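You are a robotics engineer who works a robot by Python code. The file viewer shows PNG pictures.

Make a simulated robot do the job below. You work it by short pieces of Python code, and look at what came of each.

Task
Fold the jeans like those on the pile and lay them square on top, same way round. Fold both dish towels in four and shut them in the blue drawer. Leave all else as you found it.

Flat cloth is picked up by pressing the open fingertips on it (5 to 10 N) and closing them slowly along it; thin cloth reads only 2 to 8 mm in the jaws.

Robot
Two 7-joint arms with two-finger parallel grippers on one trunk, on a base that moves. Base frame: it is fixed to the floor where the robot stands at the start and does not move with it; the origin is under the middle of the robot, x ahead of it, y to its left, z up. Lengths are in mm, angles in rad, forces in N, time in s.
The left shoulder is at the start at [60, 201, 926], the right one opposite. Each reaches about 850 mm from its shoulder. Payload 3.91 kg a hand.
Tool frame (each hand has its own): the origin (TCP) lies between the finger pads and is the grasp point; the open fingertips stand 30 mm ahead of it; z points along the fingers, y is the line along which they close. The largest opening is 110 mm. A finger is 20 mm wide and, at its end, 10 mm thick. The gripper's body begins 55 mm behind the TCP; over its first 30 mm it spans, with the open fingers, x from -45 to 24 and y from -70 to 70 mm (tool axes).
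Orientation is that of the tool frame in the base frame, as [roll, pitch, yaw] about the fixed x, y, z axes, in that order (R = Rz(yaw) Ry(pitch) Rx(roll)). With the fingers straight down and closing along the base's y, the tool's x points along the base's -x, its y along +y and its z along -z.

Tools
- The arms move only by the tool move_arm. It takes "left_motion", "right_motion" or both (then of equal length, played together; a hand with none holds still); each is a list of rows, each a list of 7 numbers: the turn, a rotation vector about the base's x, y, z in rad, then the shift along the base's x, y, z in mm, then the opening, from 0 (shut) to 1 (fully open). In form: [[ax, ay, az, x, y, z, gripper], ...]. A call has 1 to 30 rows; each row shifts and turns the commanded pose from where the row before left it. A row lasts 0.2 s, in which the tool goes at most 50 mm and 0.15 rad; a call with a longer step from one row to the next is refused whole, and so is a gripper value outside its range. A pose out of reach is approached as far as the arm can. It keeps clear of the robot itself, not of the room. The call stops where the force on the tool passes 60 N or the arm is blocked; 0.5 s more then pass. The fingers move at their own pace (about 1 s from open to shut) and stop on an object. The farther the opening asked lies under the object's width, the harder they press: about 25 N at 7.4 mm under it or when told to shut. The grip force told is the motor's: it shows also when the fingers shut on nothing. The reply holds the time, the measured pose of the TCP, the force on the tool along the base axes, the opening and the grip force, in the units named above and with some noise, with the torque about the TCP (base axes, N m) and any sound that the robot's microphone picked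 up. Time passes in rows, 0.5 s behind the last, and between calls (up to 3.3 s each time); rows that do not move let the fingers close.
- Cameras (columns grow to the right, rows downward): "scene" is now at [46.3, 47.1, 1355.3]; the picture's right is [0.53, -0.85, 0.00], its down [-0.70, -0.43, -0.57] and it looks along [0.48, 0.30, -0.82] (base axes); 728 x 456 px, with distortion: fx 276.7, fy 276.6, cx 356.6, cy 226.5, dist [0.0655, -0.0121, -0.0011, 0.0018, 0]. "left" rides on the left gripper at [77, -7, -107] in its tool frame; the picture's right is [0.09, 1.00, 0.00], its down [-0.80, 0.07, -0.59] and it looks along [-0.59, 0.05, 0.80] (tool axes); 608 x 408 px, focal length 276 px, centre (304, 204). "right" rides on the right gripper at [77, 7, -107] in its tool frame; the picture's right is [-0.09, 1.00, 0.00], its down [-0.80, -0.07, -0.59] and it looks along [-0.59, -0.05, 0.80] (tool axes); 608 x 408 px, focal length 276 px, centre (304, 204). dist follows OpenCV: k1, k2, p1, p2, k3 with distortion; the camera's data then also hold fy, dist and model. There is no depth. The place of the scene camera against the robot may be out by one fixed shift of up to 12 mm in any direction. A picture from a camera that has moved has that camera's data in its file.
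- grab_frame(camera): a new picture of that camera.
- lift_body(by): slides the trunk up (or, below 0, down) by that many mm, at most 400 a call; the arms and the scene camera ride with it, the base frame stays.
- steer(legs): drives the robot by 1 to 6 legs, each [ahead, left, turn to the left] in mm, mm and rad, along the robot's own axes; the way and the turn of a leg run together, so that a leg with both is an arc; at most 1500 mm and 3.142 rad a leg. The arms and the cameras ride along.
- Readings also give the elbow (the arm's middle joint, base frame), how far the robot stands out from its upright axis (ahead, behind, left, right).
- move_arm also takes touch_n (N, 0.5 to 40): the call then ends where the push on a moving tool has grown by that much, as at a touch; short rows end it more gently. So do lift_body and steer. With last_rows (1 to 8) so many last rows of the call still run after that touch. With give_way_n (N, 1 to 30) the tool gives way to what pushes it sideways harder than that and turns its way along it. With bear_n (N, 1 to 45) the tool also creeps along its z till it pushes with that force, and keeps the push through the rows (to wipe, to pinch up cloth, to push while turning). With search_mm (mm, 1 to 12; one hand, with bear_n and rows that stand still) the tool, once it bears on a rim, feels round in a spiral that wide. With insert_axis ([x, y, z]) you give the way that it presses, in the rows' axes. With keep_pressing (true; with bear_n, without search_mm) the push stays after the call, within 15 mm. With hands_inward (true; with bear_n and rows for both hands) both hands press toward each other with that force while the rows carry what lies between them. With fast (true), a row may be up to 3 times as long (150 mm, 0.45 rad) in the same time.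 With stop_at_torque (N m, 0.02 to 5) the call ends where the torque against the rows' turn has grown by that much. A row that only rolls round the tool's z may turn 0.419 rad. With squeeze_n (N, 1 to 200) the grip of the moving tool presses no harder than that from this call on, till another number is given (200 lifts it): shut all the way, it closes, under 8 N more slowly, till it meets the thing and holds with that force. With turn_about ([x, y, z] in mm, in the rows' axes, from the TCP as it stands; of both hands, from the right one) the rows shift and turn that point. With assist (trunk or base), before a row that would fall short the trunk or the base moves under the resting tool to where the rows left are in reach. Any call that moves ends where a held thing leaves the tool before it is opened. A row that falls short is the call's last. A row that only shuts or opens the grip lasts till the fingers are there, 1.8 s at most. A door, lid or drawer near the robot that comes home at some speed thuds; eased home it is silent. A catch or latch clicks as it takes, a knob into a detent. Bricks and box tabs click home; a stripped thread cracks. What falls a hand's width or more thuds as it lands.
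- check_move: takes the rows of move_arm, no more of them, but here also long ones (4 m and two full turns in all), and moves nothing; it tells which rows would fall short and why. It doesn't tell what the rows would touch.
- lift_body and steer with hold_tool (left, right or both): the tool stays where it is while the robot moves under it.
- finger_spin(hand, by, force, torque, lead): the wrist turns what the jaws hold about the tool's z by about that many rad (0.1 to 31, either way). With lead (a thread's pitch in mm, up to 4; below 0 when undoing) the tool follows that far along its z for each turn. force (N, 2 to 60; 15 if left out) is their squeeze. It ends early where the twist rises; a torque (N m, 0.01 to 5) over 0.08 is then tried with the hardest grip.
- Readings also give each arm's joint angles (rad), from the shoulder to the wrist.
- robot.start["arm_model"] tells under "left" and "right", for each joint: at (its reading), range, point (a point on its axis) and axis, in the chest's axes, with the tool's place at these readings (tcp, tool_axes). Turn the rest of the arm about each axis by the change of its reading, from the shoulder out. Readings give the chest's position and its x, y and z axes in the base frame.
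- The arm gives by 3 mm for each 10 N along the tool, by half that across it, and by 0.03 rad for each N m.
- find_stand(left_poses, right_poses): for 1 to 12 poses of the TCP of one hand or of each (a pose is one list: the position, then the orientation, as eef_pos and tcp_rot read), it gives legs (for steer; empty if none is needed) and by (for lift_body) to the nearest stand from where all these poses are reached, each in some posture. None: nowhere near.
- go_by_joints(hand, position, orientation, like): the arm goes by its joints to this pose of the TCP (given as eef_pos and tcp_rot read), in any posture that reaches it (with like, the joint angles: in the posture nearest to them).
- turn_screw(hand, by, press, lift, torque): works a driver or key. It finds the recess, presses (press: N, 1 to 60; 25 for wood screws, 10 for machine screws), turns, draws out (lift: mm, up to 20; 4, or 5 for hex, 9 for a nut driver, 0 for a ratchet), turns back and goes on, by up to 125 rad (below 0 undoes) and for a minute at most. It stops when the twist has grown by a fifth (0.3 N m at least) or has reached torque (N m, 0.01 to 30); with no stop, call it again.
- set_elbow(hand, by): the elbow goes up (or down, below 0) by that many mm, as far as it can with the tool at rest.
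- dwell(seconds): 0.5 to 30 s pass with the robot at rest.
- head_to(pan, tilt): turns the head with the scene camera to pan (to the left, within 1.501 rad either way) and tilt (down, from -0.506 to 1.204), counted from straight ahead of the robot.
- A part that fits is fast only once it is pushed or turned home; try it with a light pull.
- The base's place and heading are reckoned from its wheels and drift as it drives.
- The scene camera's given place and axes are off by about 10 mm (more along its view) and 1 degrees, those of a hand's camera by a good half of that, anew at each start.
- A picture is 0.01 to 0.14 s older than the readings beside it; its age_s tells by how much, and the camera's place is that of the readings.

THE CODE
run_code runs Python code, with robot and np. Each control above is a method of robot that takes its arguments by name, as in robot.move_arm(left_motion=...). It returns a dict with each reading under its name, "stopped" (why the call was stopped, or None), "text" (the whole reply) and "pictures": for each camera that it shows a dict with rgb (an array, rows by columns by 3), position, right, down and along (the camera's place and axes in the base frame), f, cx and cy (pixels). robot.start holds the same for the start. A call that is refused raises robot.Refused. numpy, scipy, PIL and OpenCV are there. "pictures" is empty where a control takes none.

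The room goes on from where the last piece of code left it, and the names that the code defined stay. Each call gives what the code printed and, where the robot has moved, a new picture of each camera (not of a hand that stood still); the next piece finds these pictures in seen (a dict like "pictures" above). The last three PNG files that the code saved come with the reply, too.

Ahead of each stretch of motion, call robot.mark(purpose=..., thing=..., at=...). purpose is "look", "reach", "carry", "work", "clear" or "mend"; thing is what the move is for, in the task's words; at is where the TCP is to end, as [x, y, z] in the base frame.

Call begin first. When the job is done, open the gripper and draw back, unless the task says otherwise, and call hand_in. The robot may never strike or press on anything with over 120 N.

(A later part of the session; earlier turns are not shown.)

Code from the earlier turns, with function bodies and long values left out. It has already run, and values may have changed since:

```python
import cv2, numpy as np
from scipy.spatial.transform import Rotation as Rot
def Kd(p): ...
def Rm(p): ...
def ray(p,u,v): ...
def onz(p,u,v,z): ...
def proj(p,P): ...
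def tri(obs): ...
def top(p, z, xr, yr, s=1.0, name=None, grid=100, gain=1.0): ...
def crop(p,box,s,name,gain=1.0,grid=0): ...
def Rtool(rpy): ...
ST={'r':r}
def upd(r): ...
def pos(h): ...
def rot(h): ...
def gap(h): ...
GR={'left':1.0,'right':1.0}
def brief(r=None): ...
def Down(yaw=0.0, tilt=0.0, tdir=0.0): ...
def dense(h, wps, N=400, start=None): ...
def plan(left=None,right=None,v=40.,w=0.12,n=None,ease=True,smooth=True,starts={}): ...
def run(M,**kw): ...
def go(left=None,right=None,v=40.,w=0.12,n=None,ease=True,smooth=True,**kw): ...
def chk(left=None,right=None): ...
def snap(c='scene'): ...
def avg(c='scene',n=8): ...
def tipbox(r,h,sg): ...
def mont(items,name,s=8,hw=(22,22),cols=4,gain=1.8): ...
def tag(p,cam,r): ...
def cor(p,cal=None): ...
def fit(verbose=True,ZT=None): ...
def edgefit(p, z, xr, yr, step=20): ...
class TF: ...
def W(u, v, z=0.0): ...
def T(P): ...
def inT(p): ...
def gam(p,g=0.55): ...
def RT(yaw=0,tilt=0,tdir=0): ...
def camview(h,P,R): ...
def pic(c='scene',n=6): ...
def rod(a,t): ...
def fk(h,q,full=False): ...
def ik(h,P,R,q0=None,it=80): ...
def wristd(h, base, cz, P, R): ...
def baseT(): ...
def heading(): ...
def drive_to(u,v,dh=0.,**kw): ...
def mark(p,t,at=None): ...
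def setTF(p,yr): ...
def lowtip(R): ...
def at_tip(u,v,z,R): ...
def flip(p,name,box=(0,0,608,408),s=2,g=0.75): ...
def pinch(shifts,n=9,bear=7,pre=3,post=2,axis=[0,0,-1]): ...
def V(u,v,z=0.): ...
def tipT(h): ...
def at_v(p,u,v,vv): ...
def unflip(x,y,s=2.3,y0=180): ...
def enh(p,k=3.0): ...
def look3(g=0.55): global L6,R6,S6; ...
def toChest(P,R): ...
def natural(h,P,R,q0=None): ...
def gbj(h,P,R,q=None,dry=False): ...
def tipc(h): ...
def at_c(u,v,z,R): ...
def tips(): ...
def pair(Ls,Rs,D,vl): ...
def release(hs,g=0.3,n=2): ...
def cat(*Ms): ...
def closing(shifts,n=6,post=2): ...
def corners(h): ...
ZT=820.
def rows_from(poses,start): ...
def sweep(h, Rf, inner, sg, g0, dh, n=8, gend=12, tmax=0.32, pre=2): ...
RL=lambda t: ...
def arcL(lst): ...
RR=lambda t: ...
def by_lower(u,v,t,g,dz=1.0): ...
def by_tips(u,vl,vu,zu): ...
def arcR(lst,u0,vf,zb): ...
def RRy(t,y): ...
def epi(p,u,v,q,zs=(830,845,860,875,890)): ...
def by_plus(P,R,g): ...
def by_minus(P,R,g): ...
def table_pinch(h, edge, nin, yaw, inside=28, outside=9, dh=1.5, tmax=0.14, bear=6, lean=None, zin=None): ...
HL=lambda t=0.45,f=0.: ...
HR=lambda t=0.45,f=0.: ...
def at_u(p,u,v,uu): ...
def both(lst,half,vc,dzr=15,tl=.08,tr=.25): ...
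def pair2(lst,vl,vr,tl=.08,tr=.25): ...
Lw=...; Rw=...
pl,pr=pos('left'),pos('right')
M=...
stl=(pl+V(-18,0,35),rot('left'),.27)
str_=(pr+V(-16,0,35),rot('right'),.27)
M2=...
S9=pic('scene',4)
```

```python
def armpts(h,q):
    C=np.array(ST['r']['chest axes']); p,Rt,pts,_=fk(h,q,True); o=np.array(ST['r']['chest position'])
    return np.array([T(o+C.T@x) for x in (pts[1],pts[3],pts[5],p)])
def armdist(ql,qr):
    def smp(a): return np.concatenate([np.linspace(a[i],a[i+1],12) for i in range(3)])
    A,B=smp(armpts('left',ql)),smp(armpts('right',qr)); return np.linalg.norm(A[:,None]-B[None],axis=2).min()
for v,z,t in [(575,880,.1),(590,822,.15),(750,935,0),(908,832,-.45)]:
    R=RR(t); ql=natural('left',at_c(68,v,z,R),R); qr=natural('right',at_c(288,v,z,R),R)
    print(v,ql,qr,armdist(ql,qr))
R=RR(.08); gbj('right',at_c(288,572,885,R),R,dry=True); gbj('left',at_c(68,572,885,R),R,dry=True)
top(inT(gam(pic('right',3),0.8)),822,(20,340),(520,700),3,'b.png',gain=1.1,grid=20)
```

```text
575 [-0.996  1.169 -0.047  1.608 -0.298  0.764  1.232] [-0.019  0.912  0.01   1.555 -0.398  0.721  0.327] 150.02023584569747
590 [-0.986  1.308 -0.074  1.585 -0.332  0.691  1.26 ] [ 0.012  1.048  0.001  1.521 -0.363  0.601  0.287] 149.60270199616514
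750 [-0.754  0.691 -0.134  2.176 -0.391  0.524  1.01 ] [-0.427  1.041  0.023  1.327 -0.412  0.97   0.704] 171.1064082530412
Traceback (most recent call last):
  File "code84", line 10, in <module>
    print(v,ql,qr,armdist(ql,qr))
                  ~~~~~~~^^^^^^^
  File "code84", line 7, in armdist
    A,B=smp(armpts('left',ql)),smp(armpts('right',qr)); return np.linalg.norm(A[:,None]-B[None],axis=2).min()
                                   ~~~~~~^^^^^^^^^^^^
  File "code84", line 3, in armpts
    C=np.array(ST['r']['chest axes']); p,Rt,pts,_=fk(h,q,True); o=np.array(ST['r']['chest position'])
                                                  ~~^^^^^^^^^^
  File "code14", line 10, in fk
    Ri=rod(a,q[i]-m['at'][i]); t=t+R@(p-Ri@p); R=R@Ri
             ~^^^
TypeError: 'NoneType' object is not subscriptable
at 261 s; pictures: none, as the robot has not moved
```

```python
for v,z,t in [(575,880,.1),(590,822,.15),(680,910,.1),(750,935,0),(850,880,-.3),(908,832,-.45)]:
    R=RR(t); ql=natural('left',at_c(288,v,z,R),R); qr=natural('right',at_c(68,v,z,R),R)
    print(v,ql,qr,None if ql is None or qr is None else armdist(ql,qr))
R=RR(.08); gbj('left',at_c(288,580,885,R),R,dry=True); gbj('right',at_c(68,572,885,R),R,dry=True)
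top(inT(gam(pic('right',3),0.8)),822,(20,340),(520,700),3,'b.png',gain=1.1,grid=20)
```

```text
575 [-0.626  1.453  0.042  0.806 -0.429  1.197  0.864] [-0.048  0.632 -0.004  2.373 -1.045  0.289  1.068] 175.47979581963529
590 [-0.622  1.561 -0.032  0.776 -0.407  1.14   0.856] [-0.005  0.87  -0.034  2.324 -1.863  0.184  1.847] 170.52428118152235
680 [-0.504  1.175  0.008  1.201 -0.462  1.046  0.804] [-0.47   0.682 -0.01   2.278 -0.649  0.366  1.086] 175.94893821435673
750 [-0.371  0.977 -0.003  1.409 -0.406  0.927  0.647] [-0.816  0.758 -0.1    2.087 -0.358  0.568  1.059] 169.5281456638559
850 [-0.005  0.92  -0.018  1.562 -0.057  0.658  0.043] [-1.018  1.209 -0.061  1.571 -0.357  0.952  1.272] 144.40059755935954
908 [ 0.255  1.004  0.033  1.494  0.115  0.669 -0.324] [-1.078  1.521 -0.048  1.144 -0.335  1.221  1.292] 126.9101044811121
[-0.615  1.419  0.043  0.854 -0.421  1.167  0.857] [array([117., 961., 956.]), array([255., 929., 961.]), array([352., 869., 975.]), array([400., 801., 976.]), array([400., 733., 957.]), array([359., 659., 928.]), array([288., 578., 915.])]
[-0.062  0.613 -0.004  2.374 -1.016  0.317  1.05 ] [array([106., 555., 955.]), array([100., 559., 947.]), array([ 94., 563., 939.]), array([ 88., 566., 932.]), array([ 81., 568., 926.]), array([ 74., 569., 920.]), array([ 68., 570., 915.])]
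at 261 s; pictures: b.png
```

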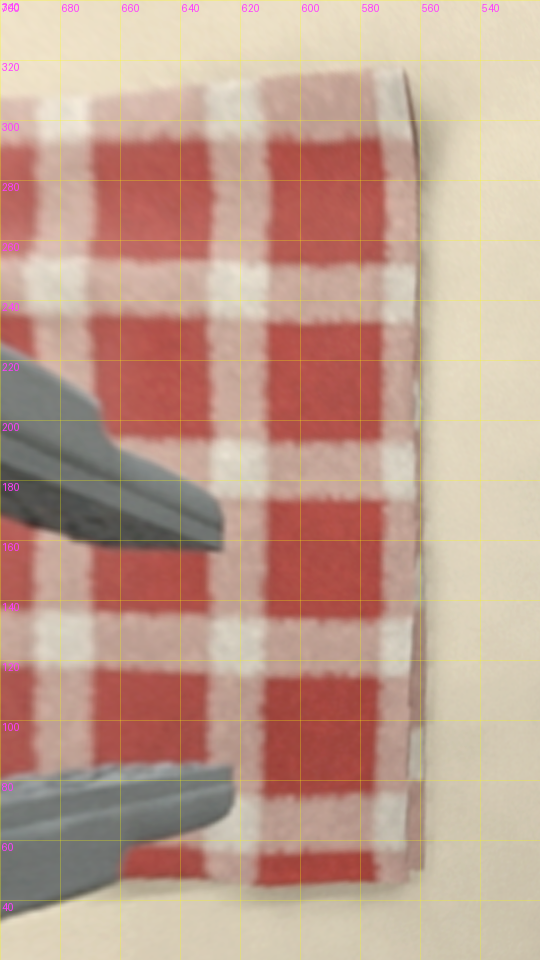

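```python
R=RR(.08)
mark('reach','red dish towel, right end',at_c(68,572,822,R))
gbj('right',at_c(68,572,965,R),R)
gbj('left',at_c(288,572,965,R),R)
upd(robot.lift_body(by=-100)); brief(); tips(); print(ST['r']['left_joint angles'],ST['r']['right_joint angles'])
FW=[(596,842,.15),(640,888,.15),(715,932,.05),(790,922,-.1),(850,880,-.25),(890,848,-.32),(911,833,-.35)]
def foldw(u,FW): return [(at_c(u,v,z,RR(t)),RR(t),0) for v,z,t in FW]
chk(left=[(at_c(288,590,822,R),R,0)]+foldw(288,FW),right=[(at_c(68,590,822,R),R,0)]+foldw(68,FW))
```

```text
t 269.1 stopped: None | base [228.6, 763.3, -0.056] chest z 1044.1
  left [739.5, 574.0, 895.1] [3.063, 0.0, 3.093] F [-0.6, -0.2, -0.6] gap 37.0 g 0.2 elb [533.0, 774.0, 1198.0]
  right [520.0, 584.5, 895.1] [3.065, -0.002, 3.093] F [0.2, 0.2, 0.3] gap 37.1 g 0.0 elb [371.0, 459.0, 1353.0]
left tip [288.083 571.428 865.193] gap 37.0 g 0.2 F [-0.6, -0.2, -0.6]
right tip [ 68.273 570.91  865.188] gap 37.1 g 0.0 F [0.2, 0.2, 0.3]
[-0.723, 1.316, -0.105, 0.805, -0.236, 1.306, 0.782] [-0.164, 0.307, 0.007, 2.361, -0.51, 0.583, 0.607]
every row is in reach
at 269 s; pictures: scene, right, left
```

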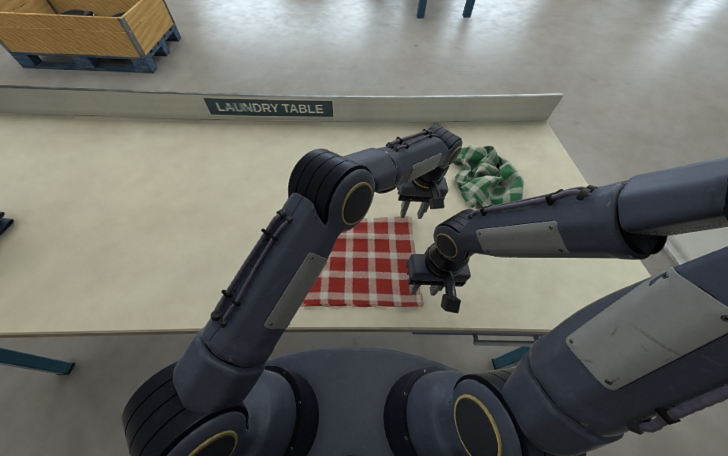

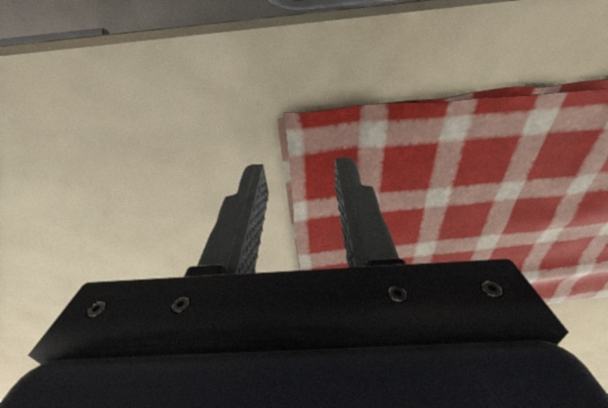

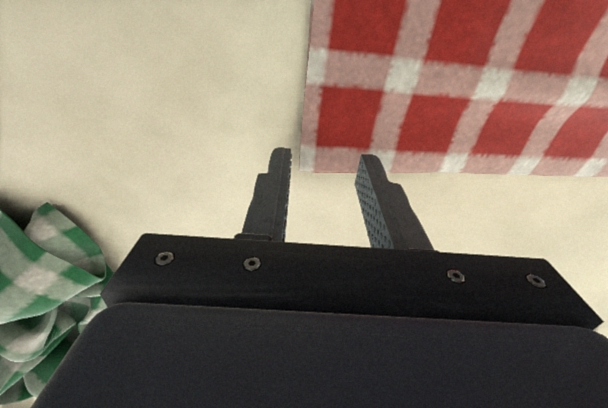

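```python
l9,r9=inT(pic('left',2)),inT(pic('right',2))
eL=onz(l9,302,150,824); eR=onz(r9,281,140,820); print(eL,onz(l9,300,170,826),eR,onz(r9,283,114,820))
def pinch_plan(h,edge,nin,yaw,inside=28,outside=9,dh=1.5,tmax=0.14,lean=None):
    nin=np.array(nin,float)/np.linalg.norm(nin); az=np.arctan2(nin[1],nin[0]); lean=lean or (0,0)
    base=lambda t:Rot.from_euler('z',TF.a)*Rot.from_rotvec(np.array([np.sin(az),-np.cos(az),0])*t)*Down(yaw,lean[0],lean[1])
    sg=1 if np.dot(base(0).apply([0,1,0])[:2],V(*nin)[:2])>0 else -1
    g0=inside+outside; inner=W(edge[0]+nin[0]*inside,edge[1]+nin[1]*inside,ZT+dh+10*np.sin(lean[0]))
    R=base(np.arcsin(dh/(g0+10))); P=inner-R.apply([0,sg*g0/2,30])
    return dict(P=P,R=R,g=g0/110,rows=lambda:sweep(h,base,inner,sg,g0,dh,n=6,gend=4,tmax=tmax,pre=2))
def do_pinch(plans,bear=6,what='dish towel'):
    mark('reach',what,next(iter(plans.values()))['P'])
    go(**{h:[(p['P']+[0,0,14],p['R'],p['g']),(p['P']+[0,0,1],p['R'],p['g'])] for h,p in plans.items()},v=16)
    mark('work',what,next(iter(plans.values()))['P'])
    run({h+'_motion':p['rows']() for h,p in plans.items()},bear_n=bear,insert_axis=[0,0,-1]); tips()
do_pinch({'left':pinch_plan('left',(288,eL[1]),(0,1),0,dh=3,tmax=.2),'right':pinch_plan('right',(68,eR[1]+1),(0,1),0,dh=3,tmax=.2)},what='red dish towel, right end')
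```

```text
[297.772 563.011 824.   ] [312.782 562.67  826.   ] [ 64.965 561.293 820.   ] [ 47.798 564.814 820.   ]
left tip [287.625 585.67  821.81 ] gap 3.8 g 6.6 F [-3.2, -4.2, 6.7]
right tip [ 68.712 588.12  822.302] gap 2.6 g 23.1 F [-0.1, -0.7, 5.4]
at 273 s; pictures: scene, right, left
```

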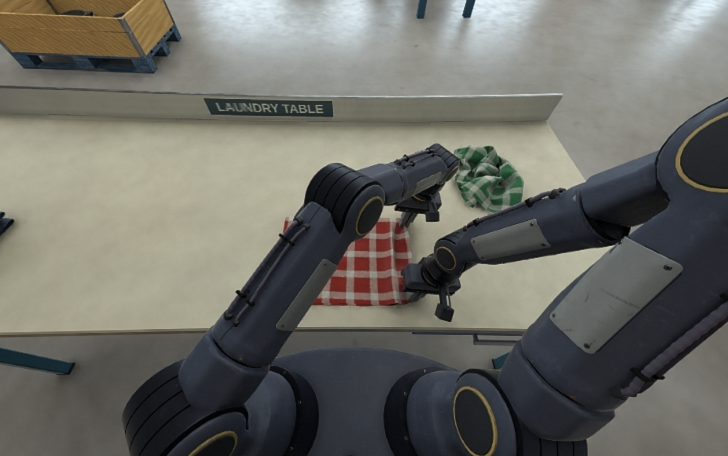

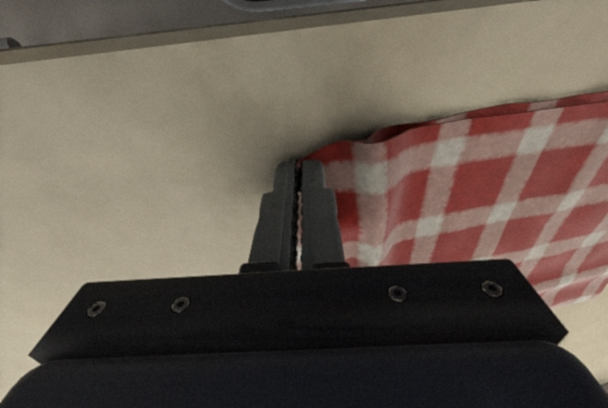

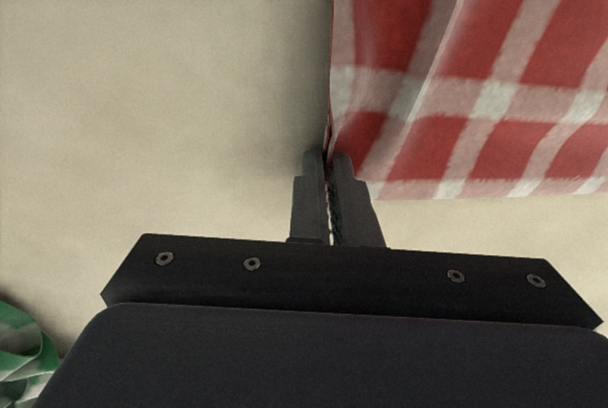

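```python
mark('work','red dish towel, second fold',at_c(288,920,833,RR(-.35)))
FW=[(592,843,.18),(635,892,.15),(715,945,.05)]
go(left=foldw(288,FW),right=foldw(68,FW),v=24); tips()
L9=pic('left',2); R9=pic('right',2); flip(L9,'a.png',box=(100,150,508,408),s=2.5,g=.65); flip(R9,'b.png',box=(100,150,508,408),s=2.5,g=.65)
```

```text
left tip [288.897 718.455 941.571] gap 3.7 g 6.5 F [-0.8, -0.2, -0.7]
right tip [ 67.64  715.975 944.229] gap 2.6 g 23.3 F [0.5, 0.0, 0.3]
at 276 s; pictures: scene, right, left, a.png, b.png
```

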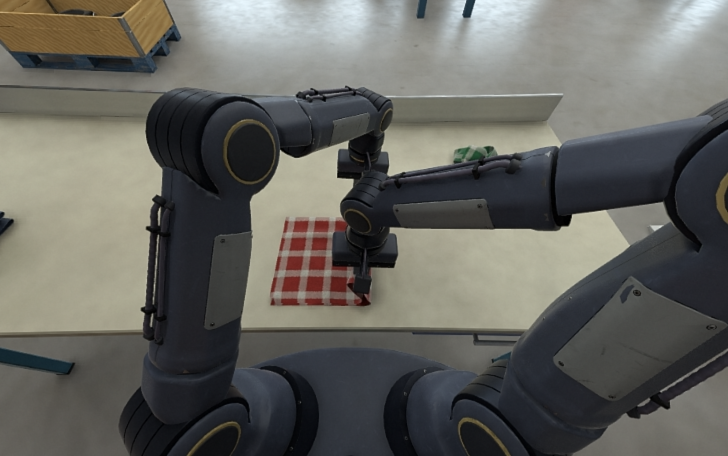

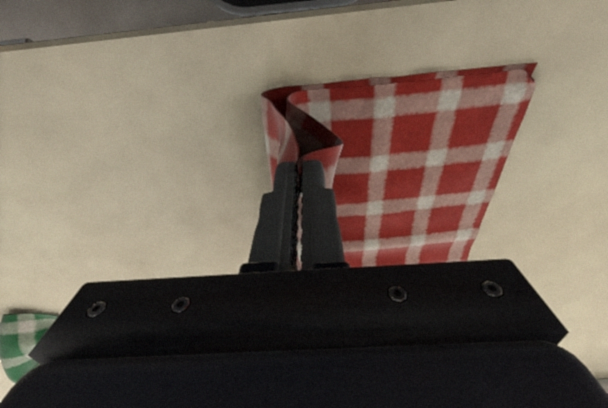

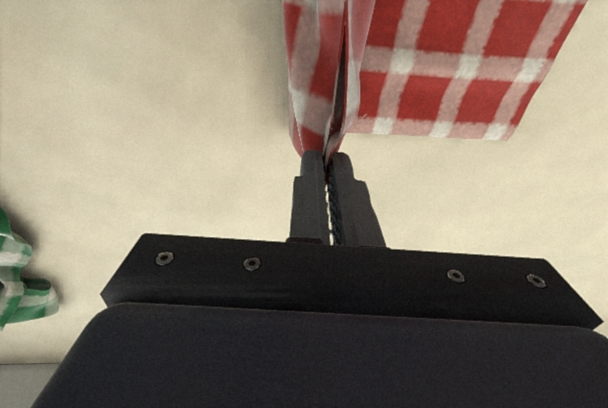

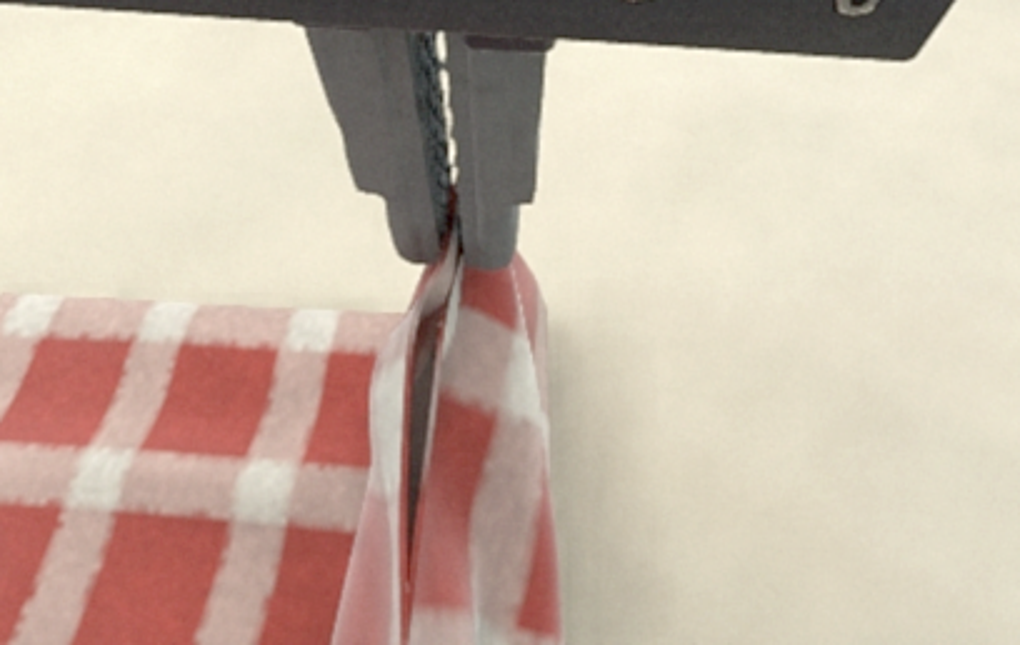

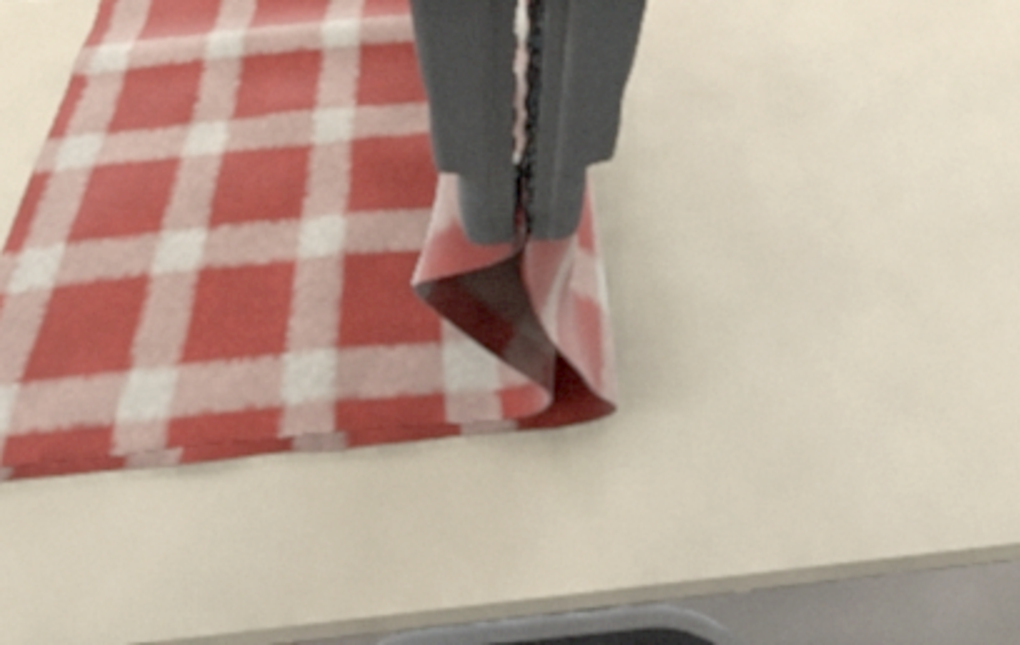

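```python
print(brief())
FW=[(790,928,-.1),(855,885,-.25),(897,850,-.32),(918,833,-.35)]
chk(foldw(288,FW),foldw(68,FW))
p=pic('scene',1)
crop(p,(0,0,728,456),1.6,'s.png')
```

```text
t 275.7 stopped: None | base [228.6, 763.3, -0.056] chest z 1044.1
  left [747.7, 721.1, 971.5] [3.073, -0.002, 3.084] F [-0.8, -0.2, -0.7] gap 3.7 g 6.5 elb [513.0, 882.0, 1293.0]
  right [526.7, 730.4, 974.2] [3.098, -0.004, 3.086] F [0.5, 0.0, 0.3] gap 2.6 g 23.3 elb [386.0, 507.0, 1359.0]
  >> left joints allow a turn about the tool's z of [4.014, -2.793]
  >> right joints allow a turn about the tool's z of [2.793, -4.712]
None
every row is in reach
at 276 s; pictures: scene, s.png
```

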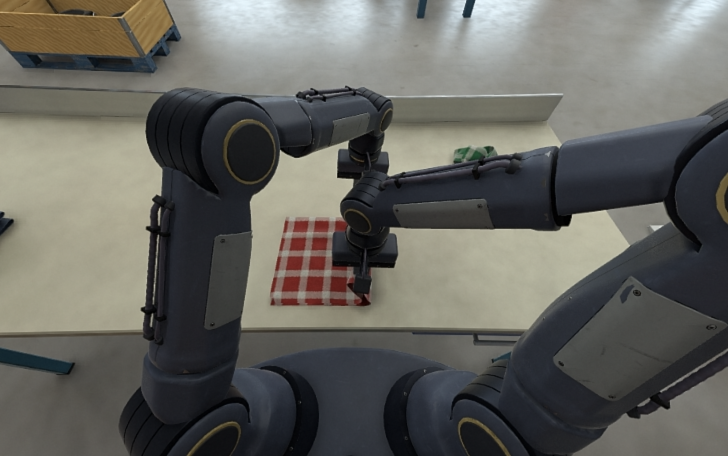

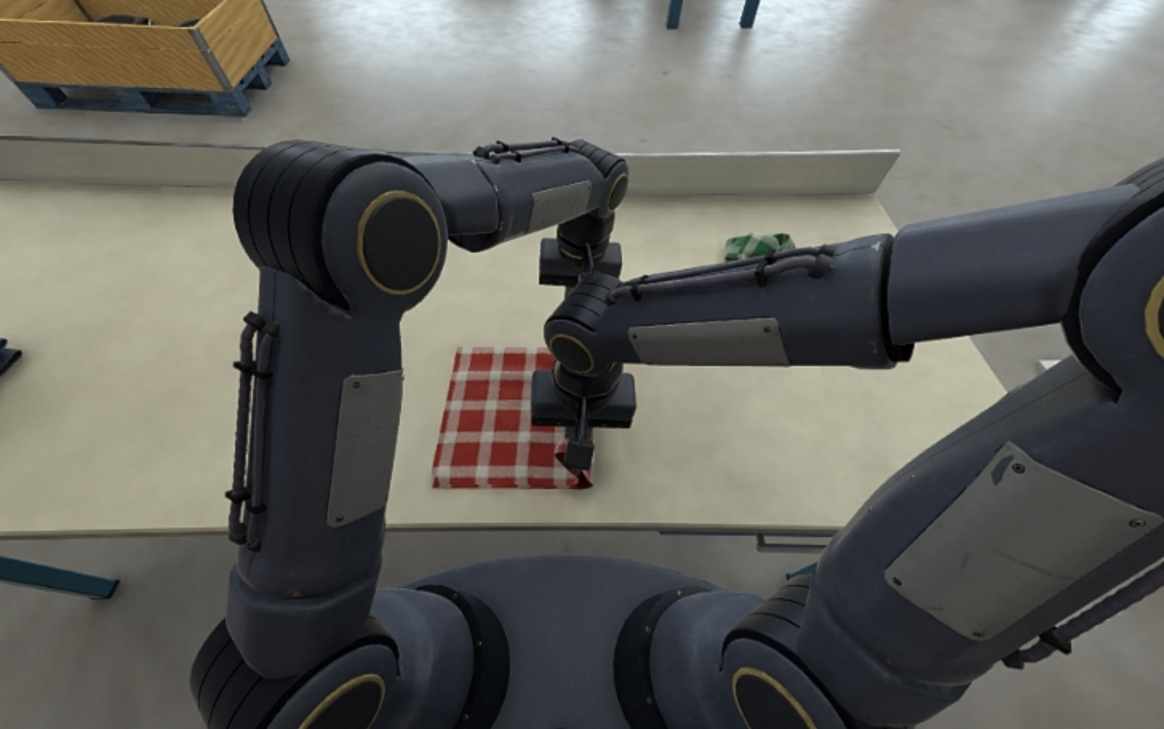

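```python
mark('work','red dish towel',W(178,905,875))
FW=[(790,928,-.1),(855,885,-.25),(897,852,-.32)]
go(left=foldw(288,FW),right=foldw(68,FW),v=24)
brief()
pl=pic('left',1); pr=pic('right',1); ps=pic('scene',1)
top(inT(gam(pr,.8)),821,(0,360),(680,1000),2.2,'a.png',1.0,50)
top(inT(gam(pl,.8)),821,(0,360),(680,1000),2.2,'b.png',1.0,50)
```

```text
t 279.4 stopped: None | base [228.6, 763.3, -0.056] chest z 1044.1
  left [755.7, 910.9, 880.5] [-2.82, 0.002, 3.098] F [-0.8, -0.1, -0.8] gap 3.7 g 6.0 elb [528.0, 1046.0, 1277.0]
  right [536.3, 921.4, 880.4] [-2.829, 0.002, 3.095] F [-0.2, 0.3, -0.1] gap 2.6 g 23.0 elb [468.0, 738.0, 1257.0]
  >> left joints allow a turn about the tool's z of [3.665, -3.491]
  >> right joints allow a turn about the tool's z of [2.269, -4.712]
Traceback (most recent call last):
  File "code90", line 6, in <module>
    top(inT(gam(pr,.8)),821,(0,360),(680,1000),2.2,'a.png',1.0,50)
    ~~~^^^^^^^^^^^^^^^^^^^^^^^^^^^^^^^^^^^^^^^^^^^^^^^^^^^^^^^^^^^
  File "code2", line 41, in top
    for x in range(int(np.ceil(xr[0]/grid))*grid,int(xr[1])+1,grid):
             ~~~~~^^^^^^^^^^^^^^^^^^^^^^^^^^^^^^^^^^^^^^^^^^^^^^^^^
TypeError: 'float' object cannot be interpreted as an integer
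at 279 s; pictures: scene, right, left
```

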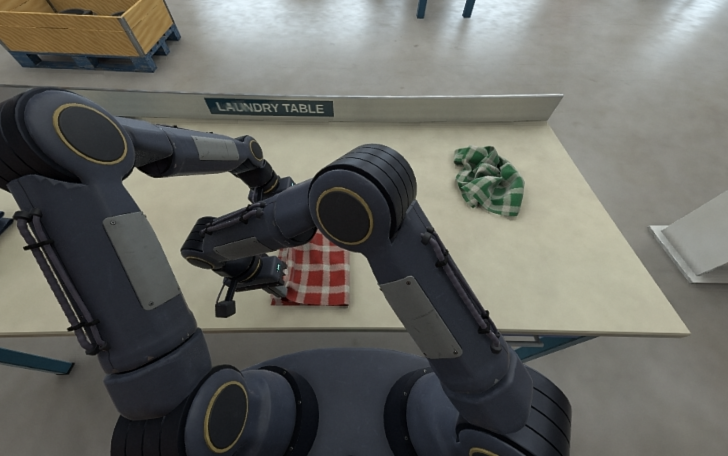

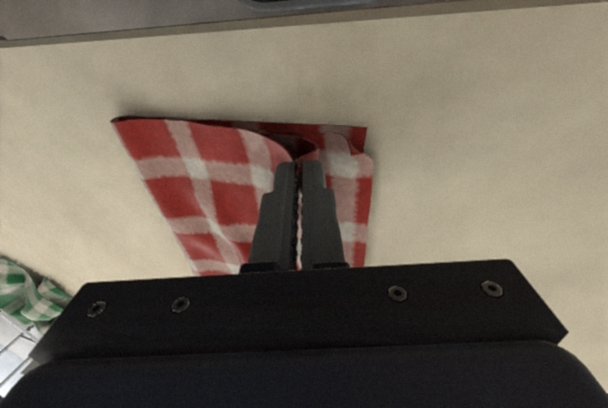

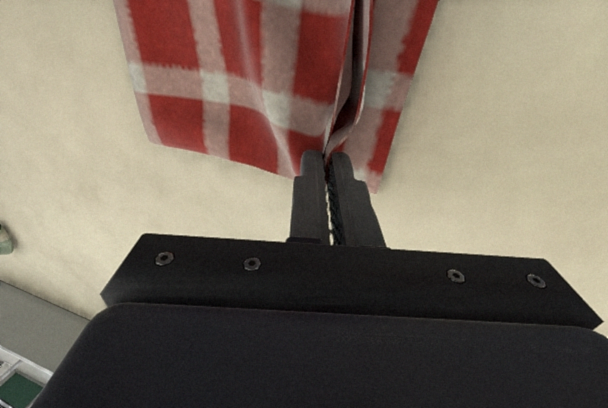

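```python
for nm,p,pts in (('r',pr,[(111,118),(366,126),(372,158)]),('l',pl,[(150,141),(376,193),(115,0),(438,0)]),('s',ps,[(348,305),(272,304),(348,250)])):
    q=inT(p)
    print(nm,[np.round(onz(q,x,y,822),0) for x,y in pts])
crop(pr,(80,80,420,300),3,'a.png')
crop(pl,(80,0,460,240),3,'b.png')
crop(ps,(220,200,400,330),5,'c.png')
```

```text
r [array([ 51., 736., 822.]), array([ 50., 927., 822.]), array([ 69., 932., 822.])]
l [array([320., 741., 822.]), array([314., 930., 822.]), array([224., 742., 822.]), array([207., 932., 822.])]
s [array([ 49., 743., 822.]), array([ 52., 924., 822.]), array([201., 746., 822.])]
at 279 s; pictures: a.png, b.png, c.png
```

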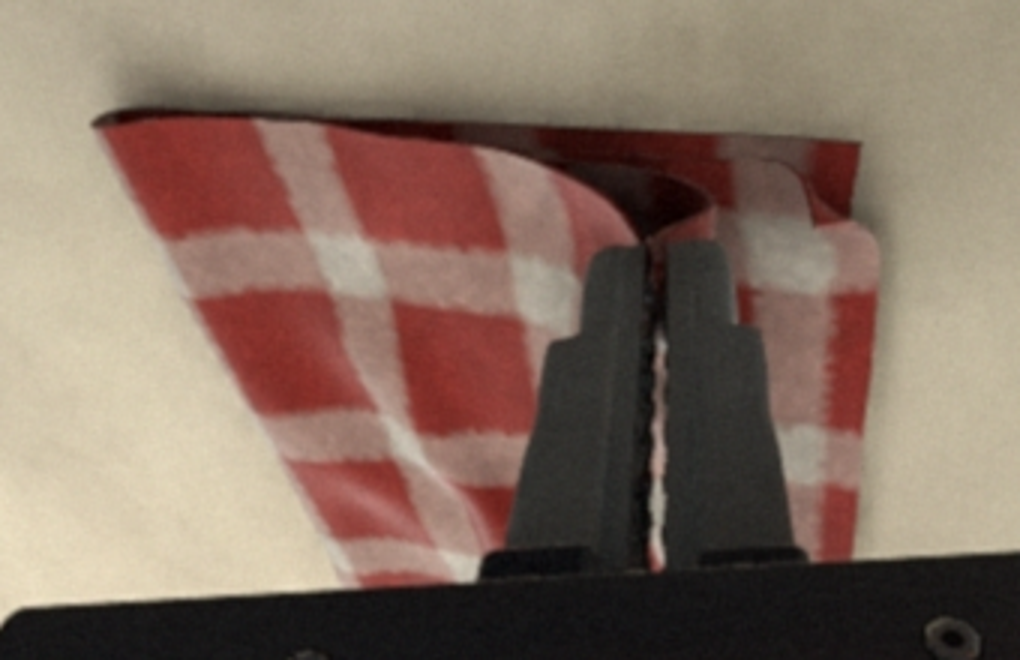

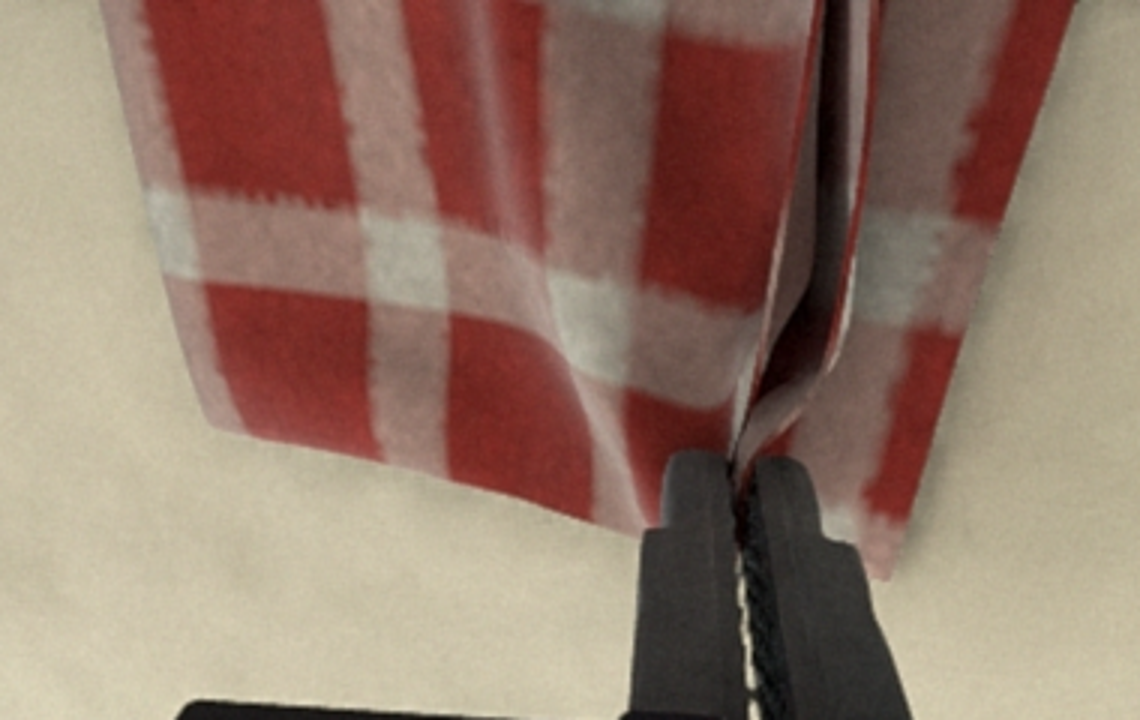

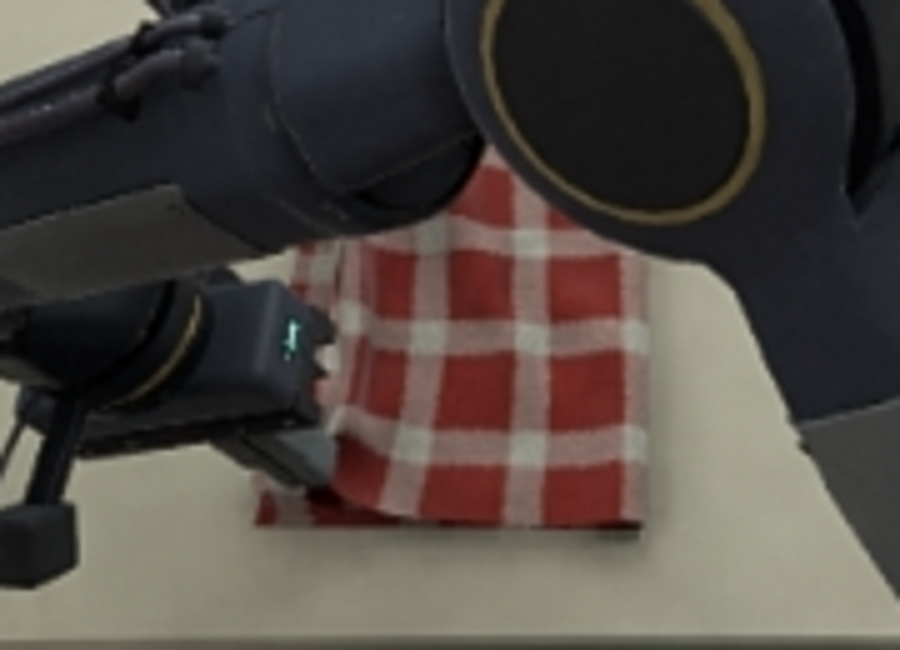

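```python
mark('work','red dish towel',W(178,921,862))
FW=[(911,834,-.38)]
chk(foldw(288,FW),foldw(69,FW))
go(left=foldw(288,FW),right=foldw(69,FW),v=15)
brief()
mark('clear','red dish towel',W(178,960,950))
def outw(u): return [(at_c(u,913,836,RR(-.38)),RR(-.38),.2),(at_c(u,932,850,RR(-.38)),RR(-.38),.22),(at_c(u,955,900,RR(-.25)),RR(-.25),.25)]
M1=release(['left','right'],.2,3)
M2=plan(left=outw(288),right=outw(69),v=20)
run(cat(M1,M2)); brief()
pl=pic('left',1); pr=pic('right',1); ps=pic('scene',1)
top(inT(gam(pr,.8)),822,(0,360),(680,1000),2.2,'a.png',50)
top(inT(gam(pl,.8)),822,(0,360),(680,1000),2.2,'b.png',50)
```

```text
every row is in reach
t 280.3 stopped: None | base [228.6, 763.3, -0.056] chest z 1044.2
  left [757.3, 927.3, 862.0] [-2.756, -0.002, 3.089] F [-0.7, -0.3, -0.7] gap 3.7 g 6.9 elb [535.0, 1066.0, 1261.0]
  right [538.0, 938.2, 862.4] [-2.761, -0.002, 3.094] F [-0.3, 0.3, 0.7] gap 2.6 g 22.8 elb [468.0, 766.0, 1230.0]
  >> left joints allow a turn about the tool's z of [3.491, -3.316]
  >> right joints allow a turn about the tool's z of [2.094, -4.712]
t 283.5 stopped: None | base [228.6, 763.3, -0.056] chest z 1044.1
  left [758.7, 967.0, 929.6] [-2.894, 0.004, 3.098] F [-0.5, -0.5, -0.6] gap 26.6 g 0.0 elb [499.0, 1058.0, 1298.0]
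  right [541.0, 977.8, 928.5] [-2.883, -0.002, 3.091] F [-0.4, 0.4, 0.1] gap 28.2 g 0.1 elb [457.0, 755.0, 1252.0]
  >> left joints allow a turn about the tool's z of [3.491, -3.142]
  >> right joints allow a turn about the tool's z of [2.094, -4.712]
at 284 s; pictures: scene, right, left, a.png, b.png
```

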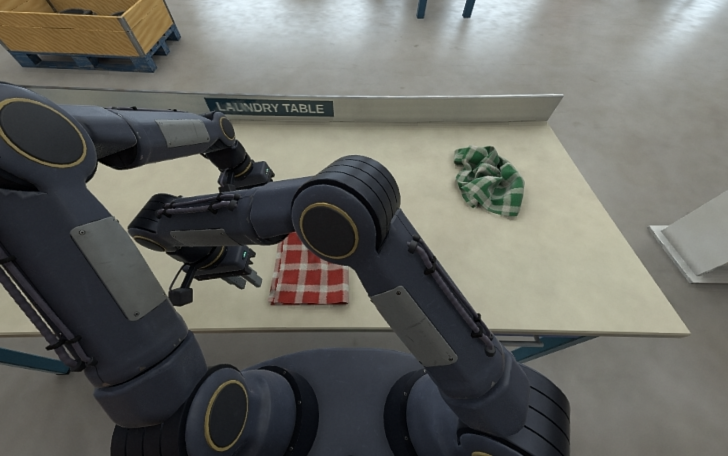

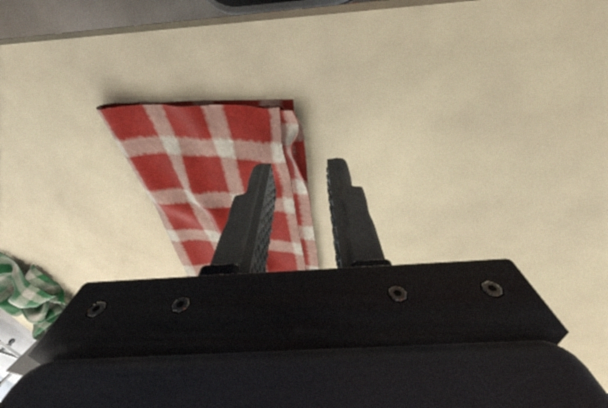

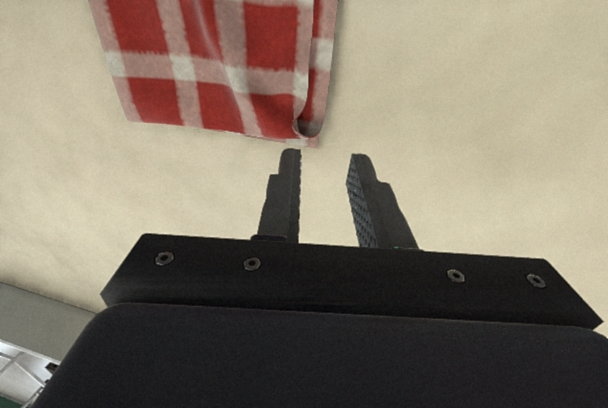

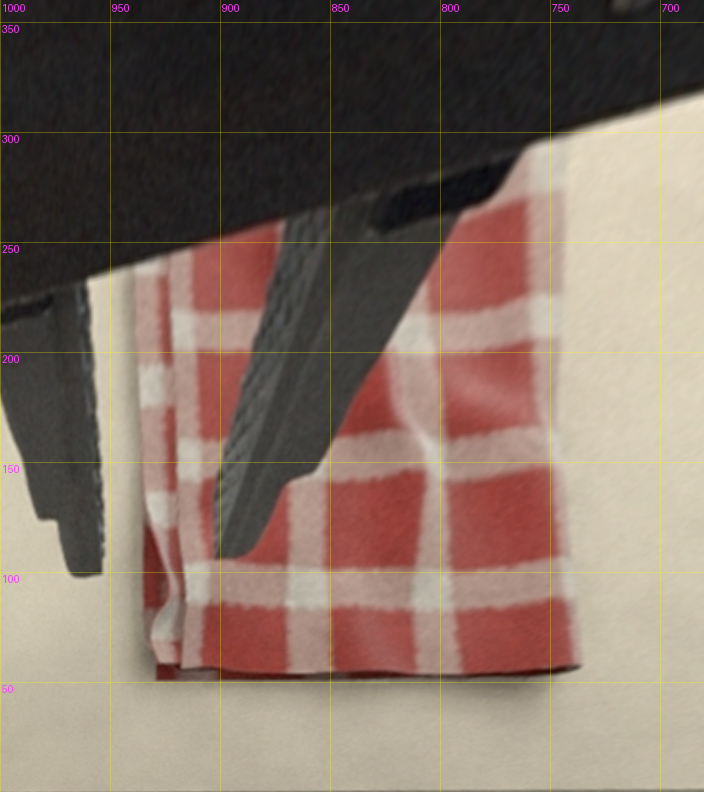

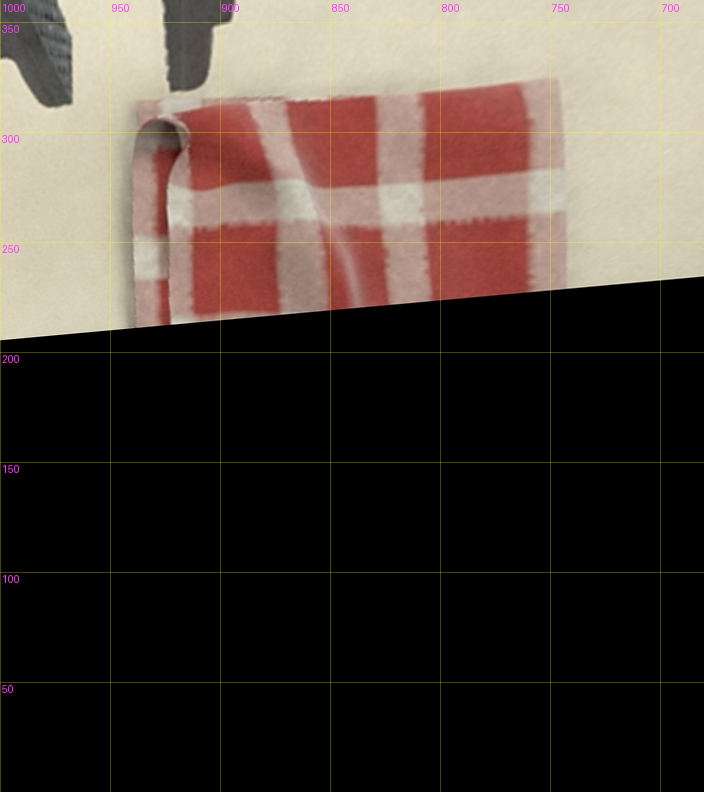

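```python
pl=pic('left',3); pr=pic('right',3); ps=pic('scene',3)
crop(gam(pr,.8),(80,80,380,280),3.4,'a.png')
crop(gam(pl,.8),(80,0,380,180),3.4,'b.png')
crop(gam(ps,.8),(435,135,545,225),9,'c.png',grid=10)
```

```text
at 284 s; pictures: a.png, b.png, c.png
```

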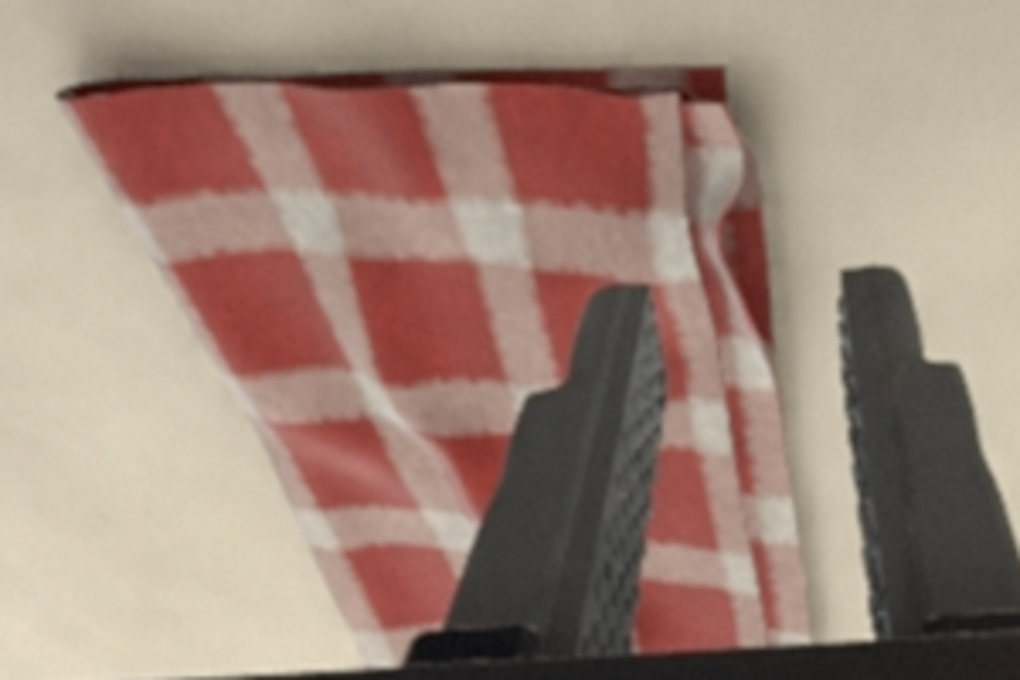

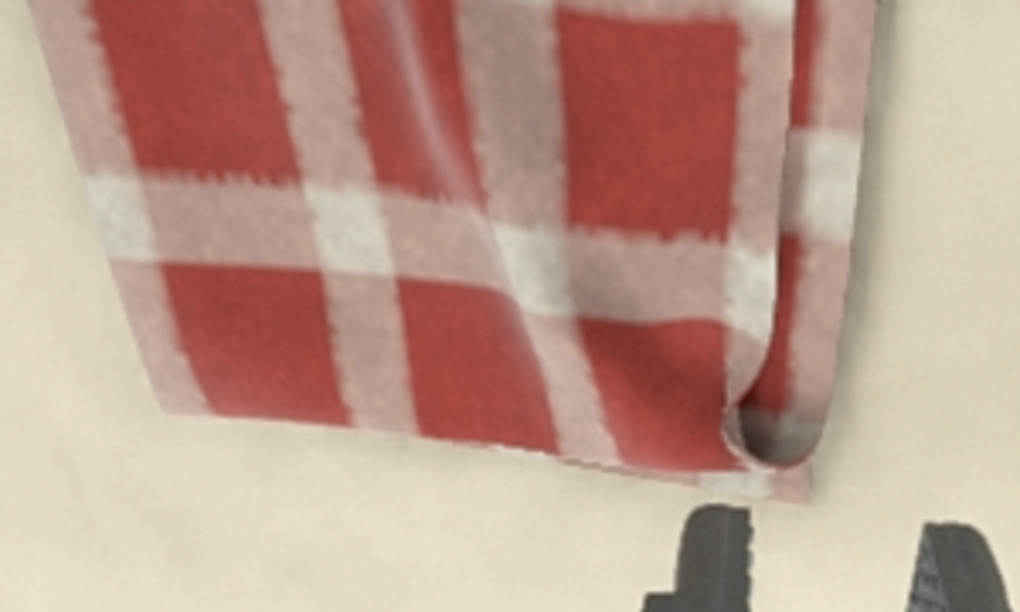

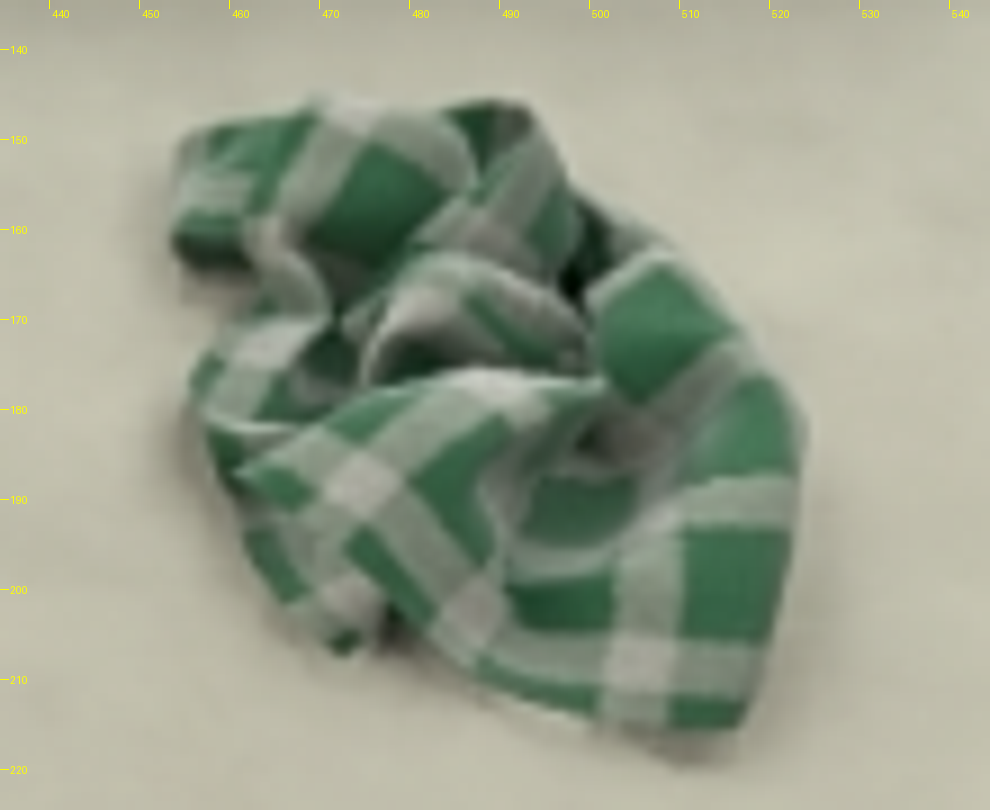

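```python
ps_green0=inT(ps)
b=baseT(); print(b)
R0=RT(0,0,0) if False else RR(0)
L=[(at_c(280,900,975,RR(-.1)),RR(-.1),.4),(at_c(255,790,1000,R0),R0,.5)]
Rr=[(at_c(130,780,975,RR(-.1)),RR(-.1),.4),(at_c(215,500,1000,R0),R0,.5)]
chk(L,Rr)
```

```text
(array([-231.617,  732.662,    0.   ]), np.float64(-0.006117364900645579))
every row is in reach
at 284 s; pictures: scene
```

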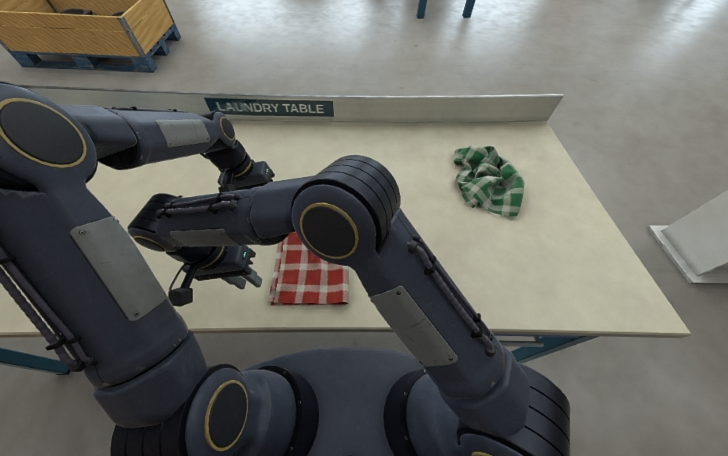

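```python
mark('reach','green dish towel',W(255,790,1030))
go(left=L,right=Rr,v=42)
mark('reach','green dish towel',W(230,507,1030))
drive_to(-250,445); brief()
ps=pic('scene',3); setTF(ps,(100,800)); print(baseT(),T(tipc('left')),T(tipc('right')))
pl=pic('left',3); pr=pic('right',3)
```

```text
t 290.1 stopped: None | base [191.5, 478.8, -0.057] chest z 1044.5
  left [682.3, 508.7, 1029.8] [3.136, -0.004, 3.086] F [-0.5, -0.4, -0.6] gap 56.2 g 0.1 elb [437.0, 676.0, 1335.0]
  right [626.4, 221.8, 1030.0] [3.14, 0.002, 3.086] F [0.0, 0.2, 0.3] gap 53.3 g 0.0 elb [339.0, 163.0, 1348.0]
TF -0.0467946262490431 [424.269  20.      0.   ] 35 0.28737611942123065
(array([-253.975,  447.409,    0.   ]), np.float64(-0.010205373750956905)) [-211.763  471.014  999.801] [-240.423  180.032 1000.   ]
at 290 s; pictures: scene, right, left
```

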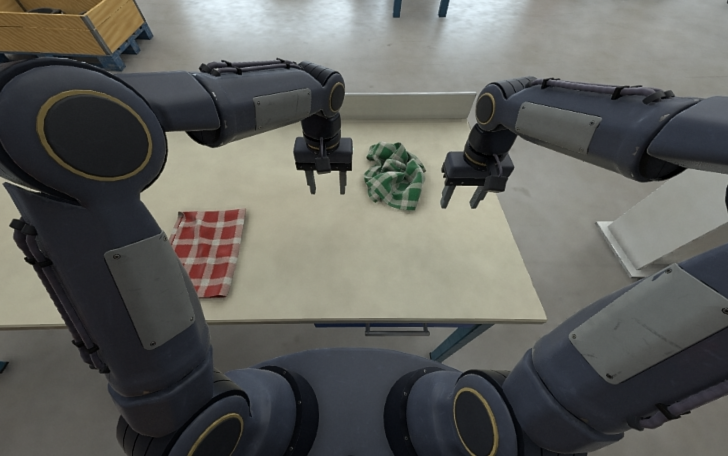

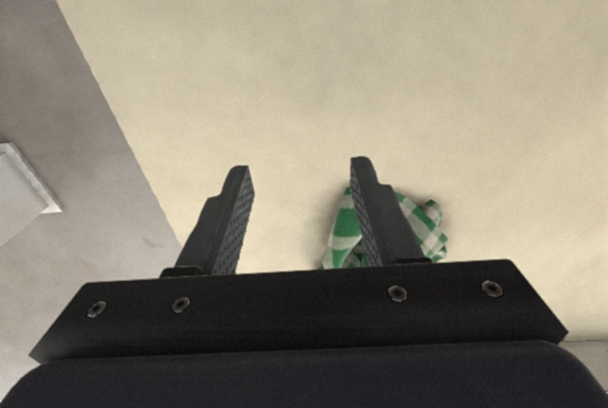

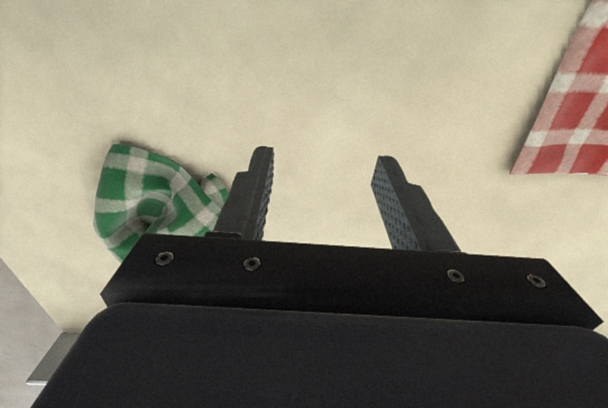

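```python
print(tipc('left'),tipc('right'))
ps=pic('scene',6); pl=pic('left',6); pr=pic('right',6)
crop(gam(ps,.8),(350,130,440,220),11,'a.png',grid=10)
crop(gam(pl,.8),(80,125,250,275),6,'b.png',grid=10)
crop(gam(pr,.8),(305,165,465,280),6,'c.png',grid=10)
```

```text
[234.77  500.404 999.801] [ 192.531  211.082 1000.   ]
at 290 s; pictures: a.png, b.png, c.png
```

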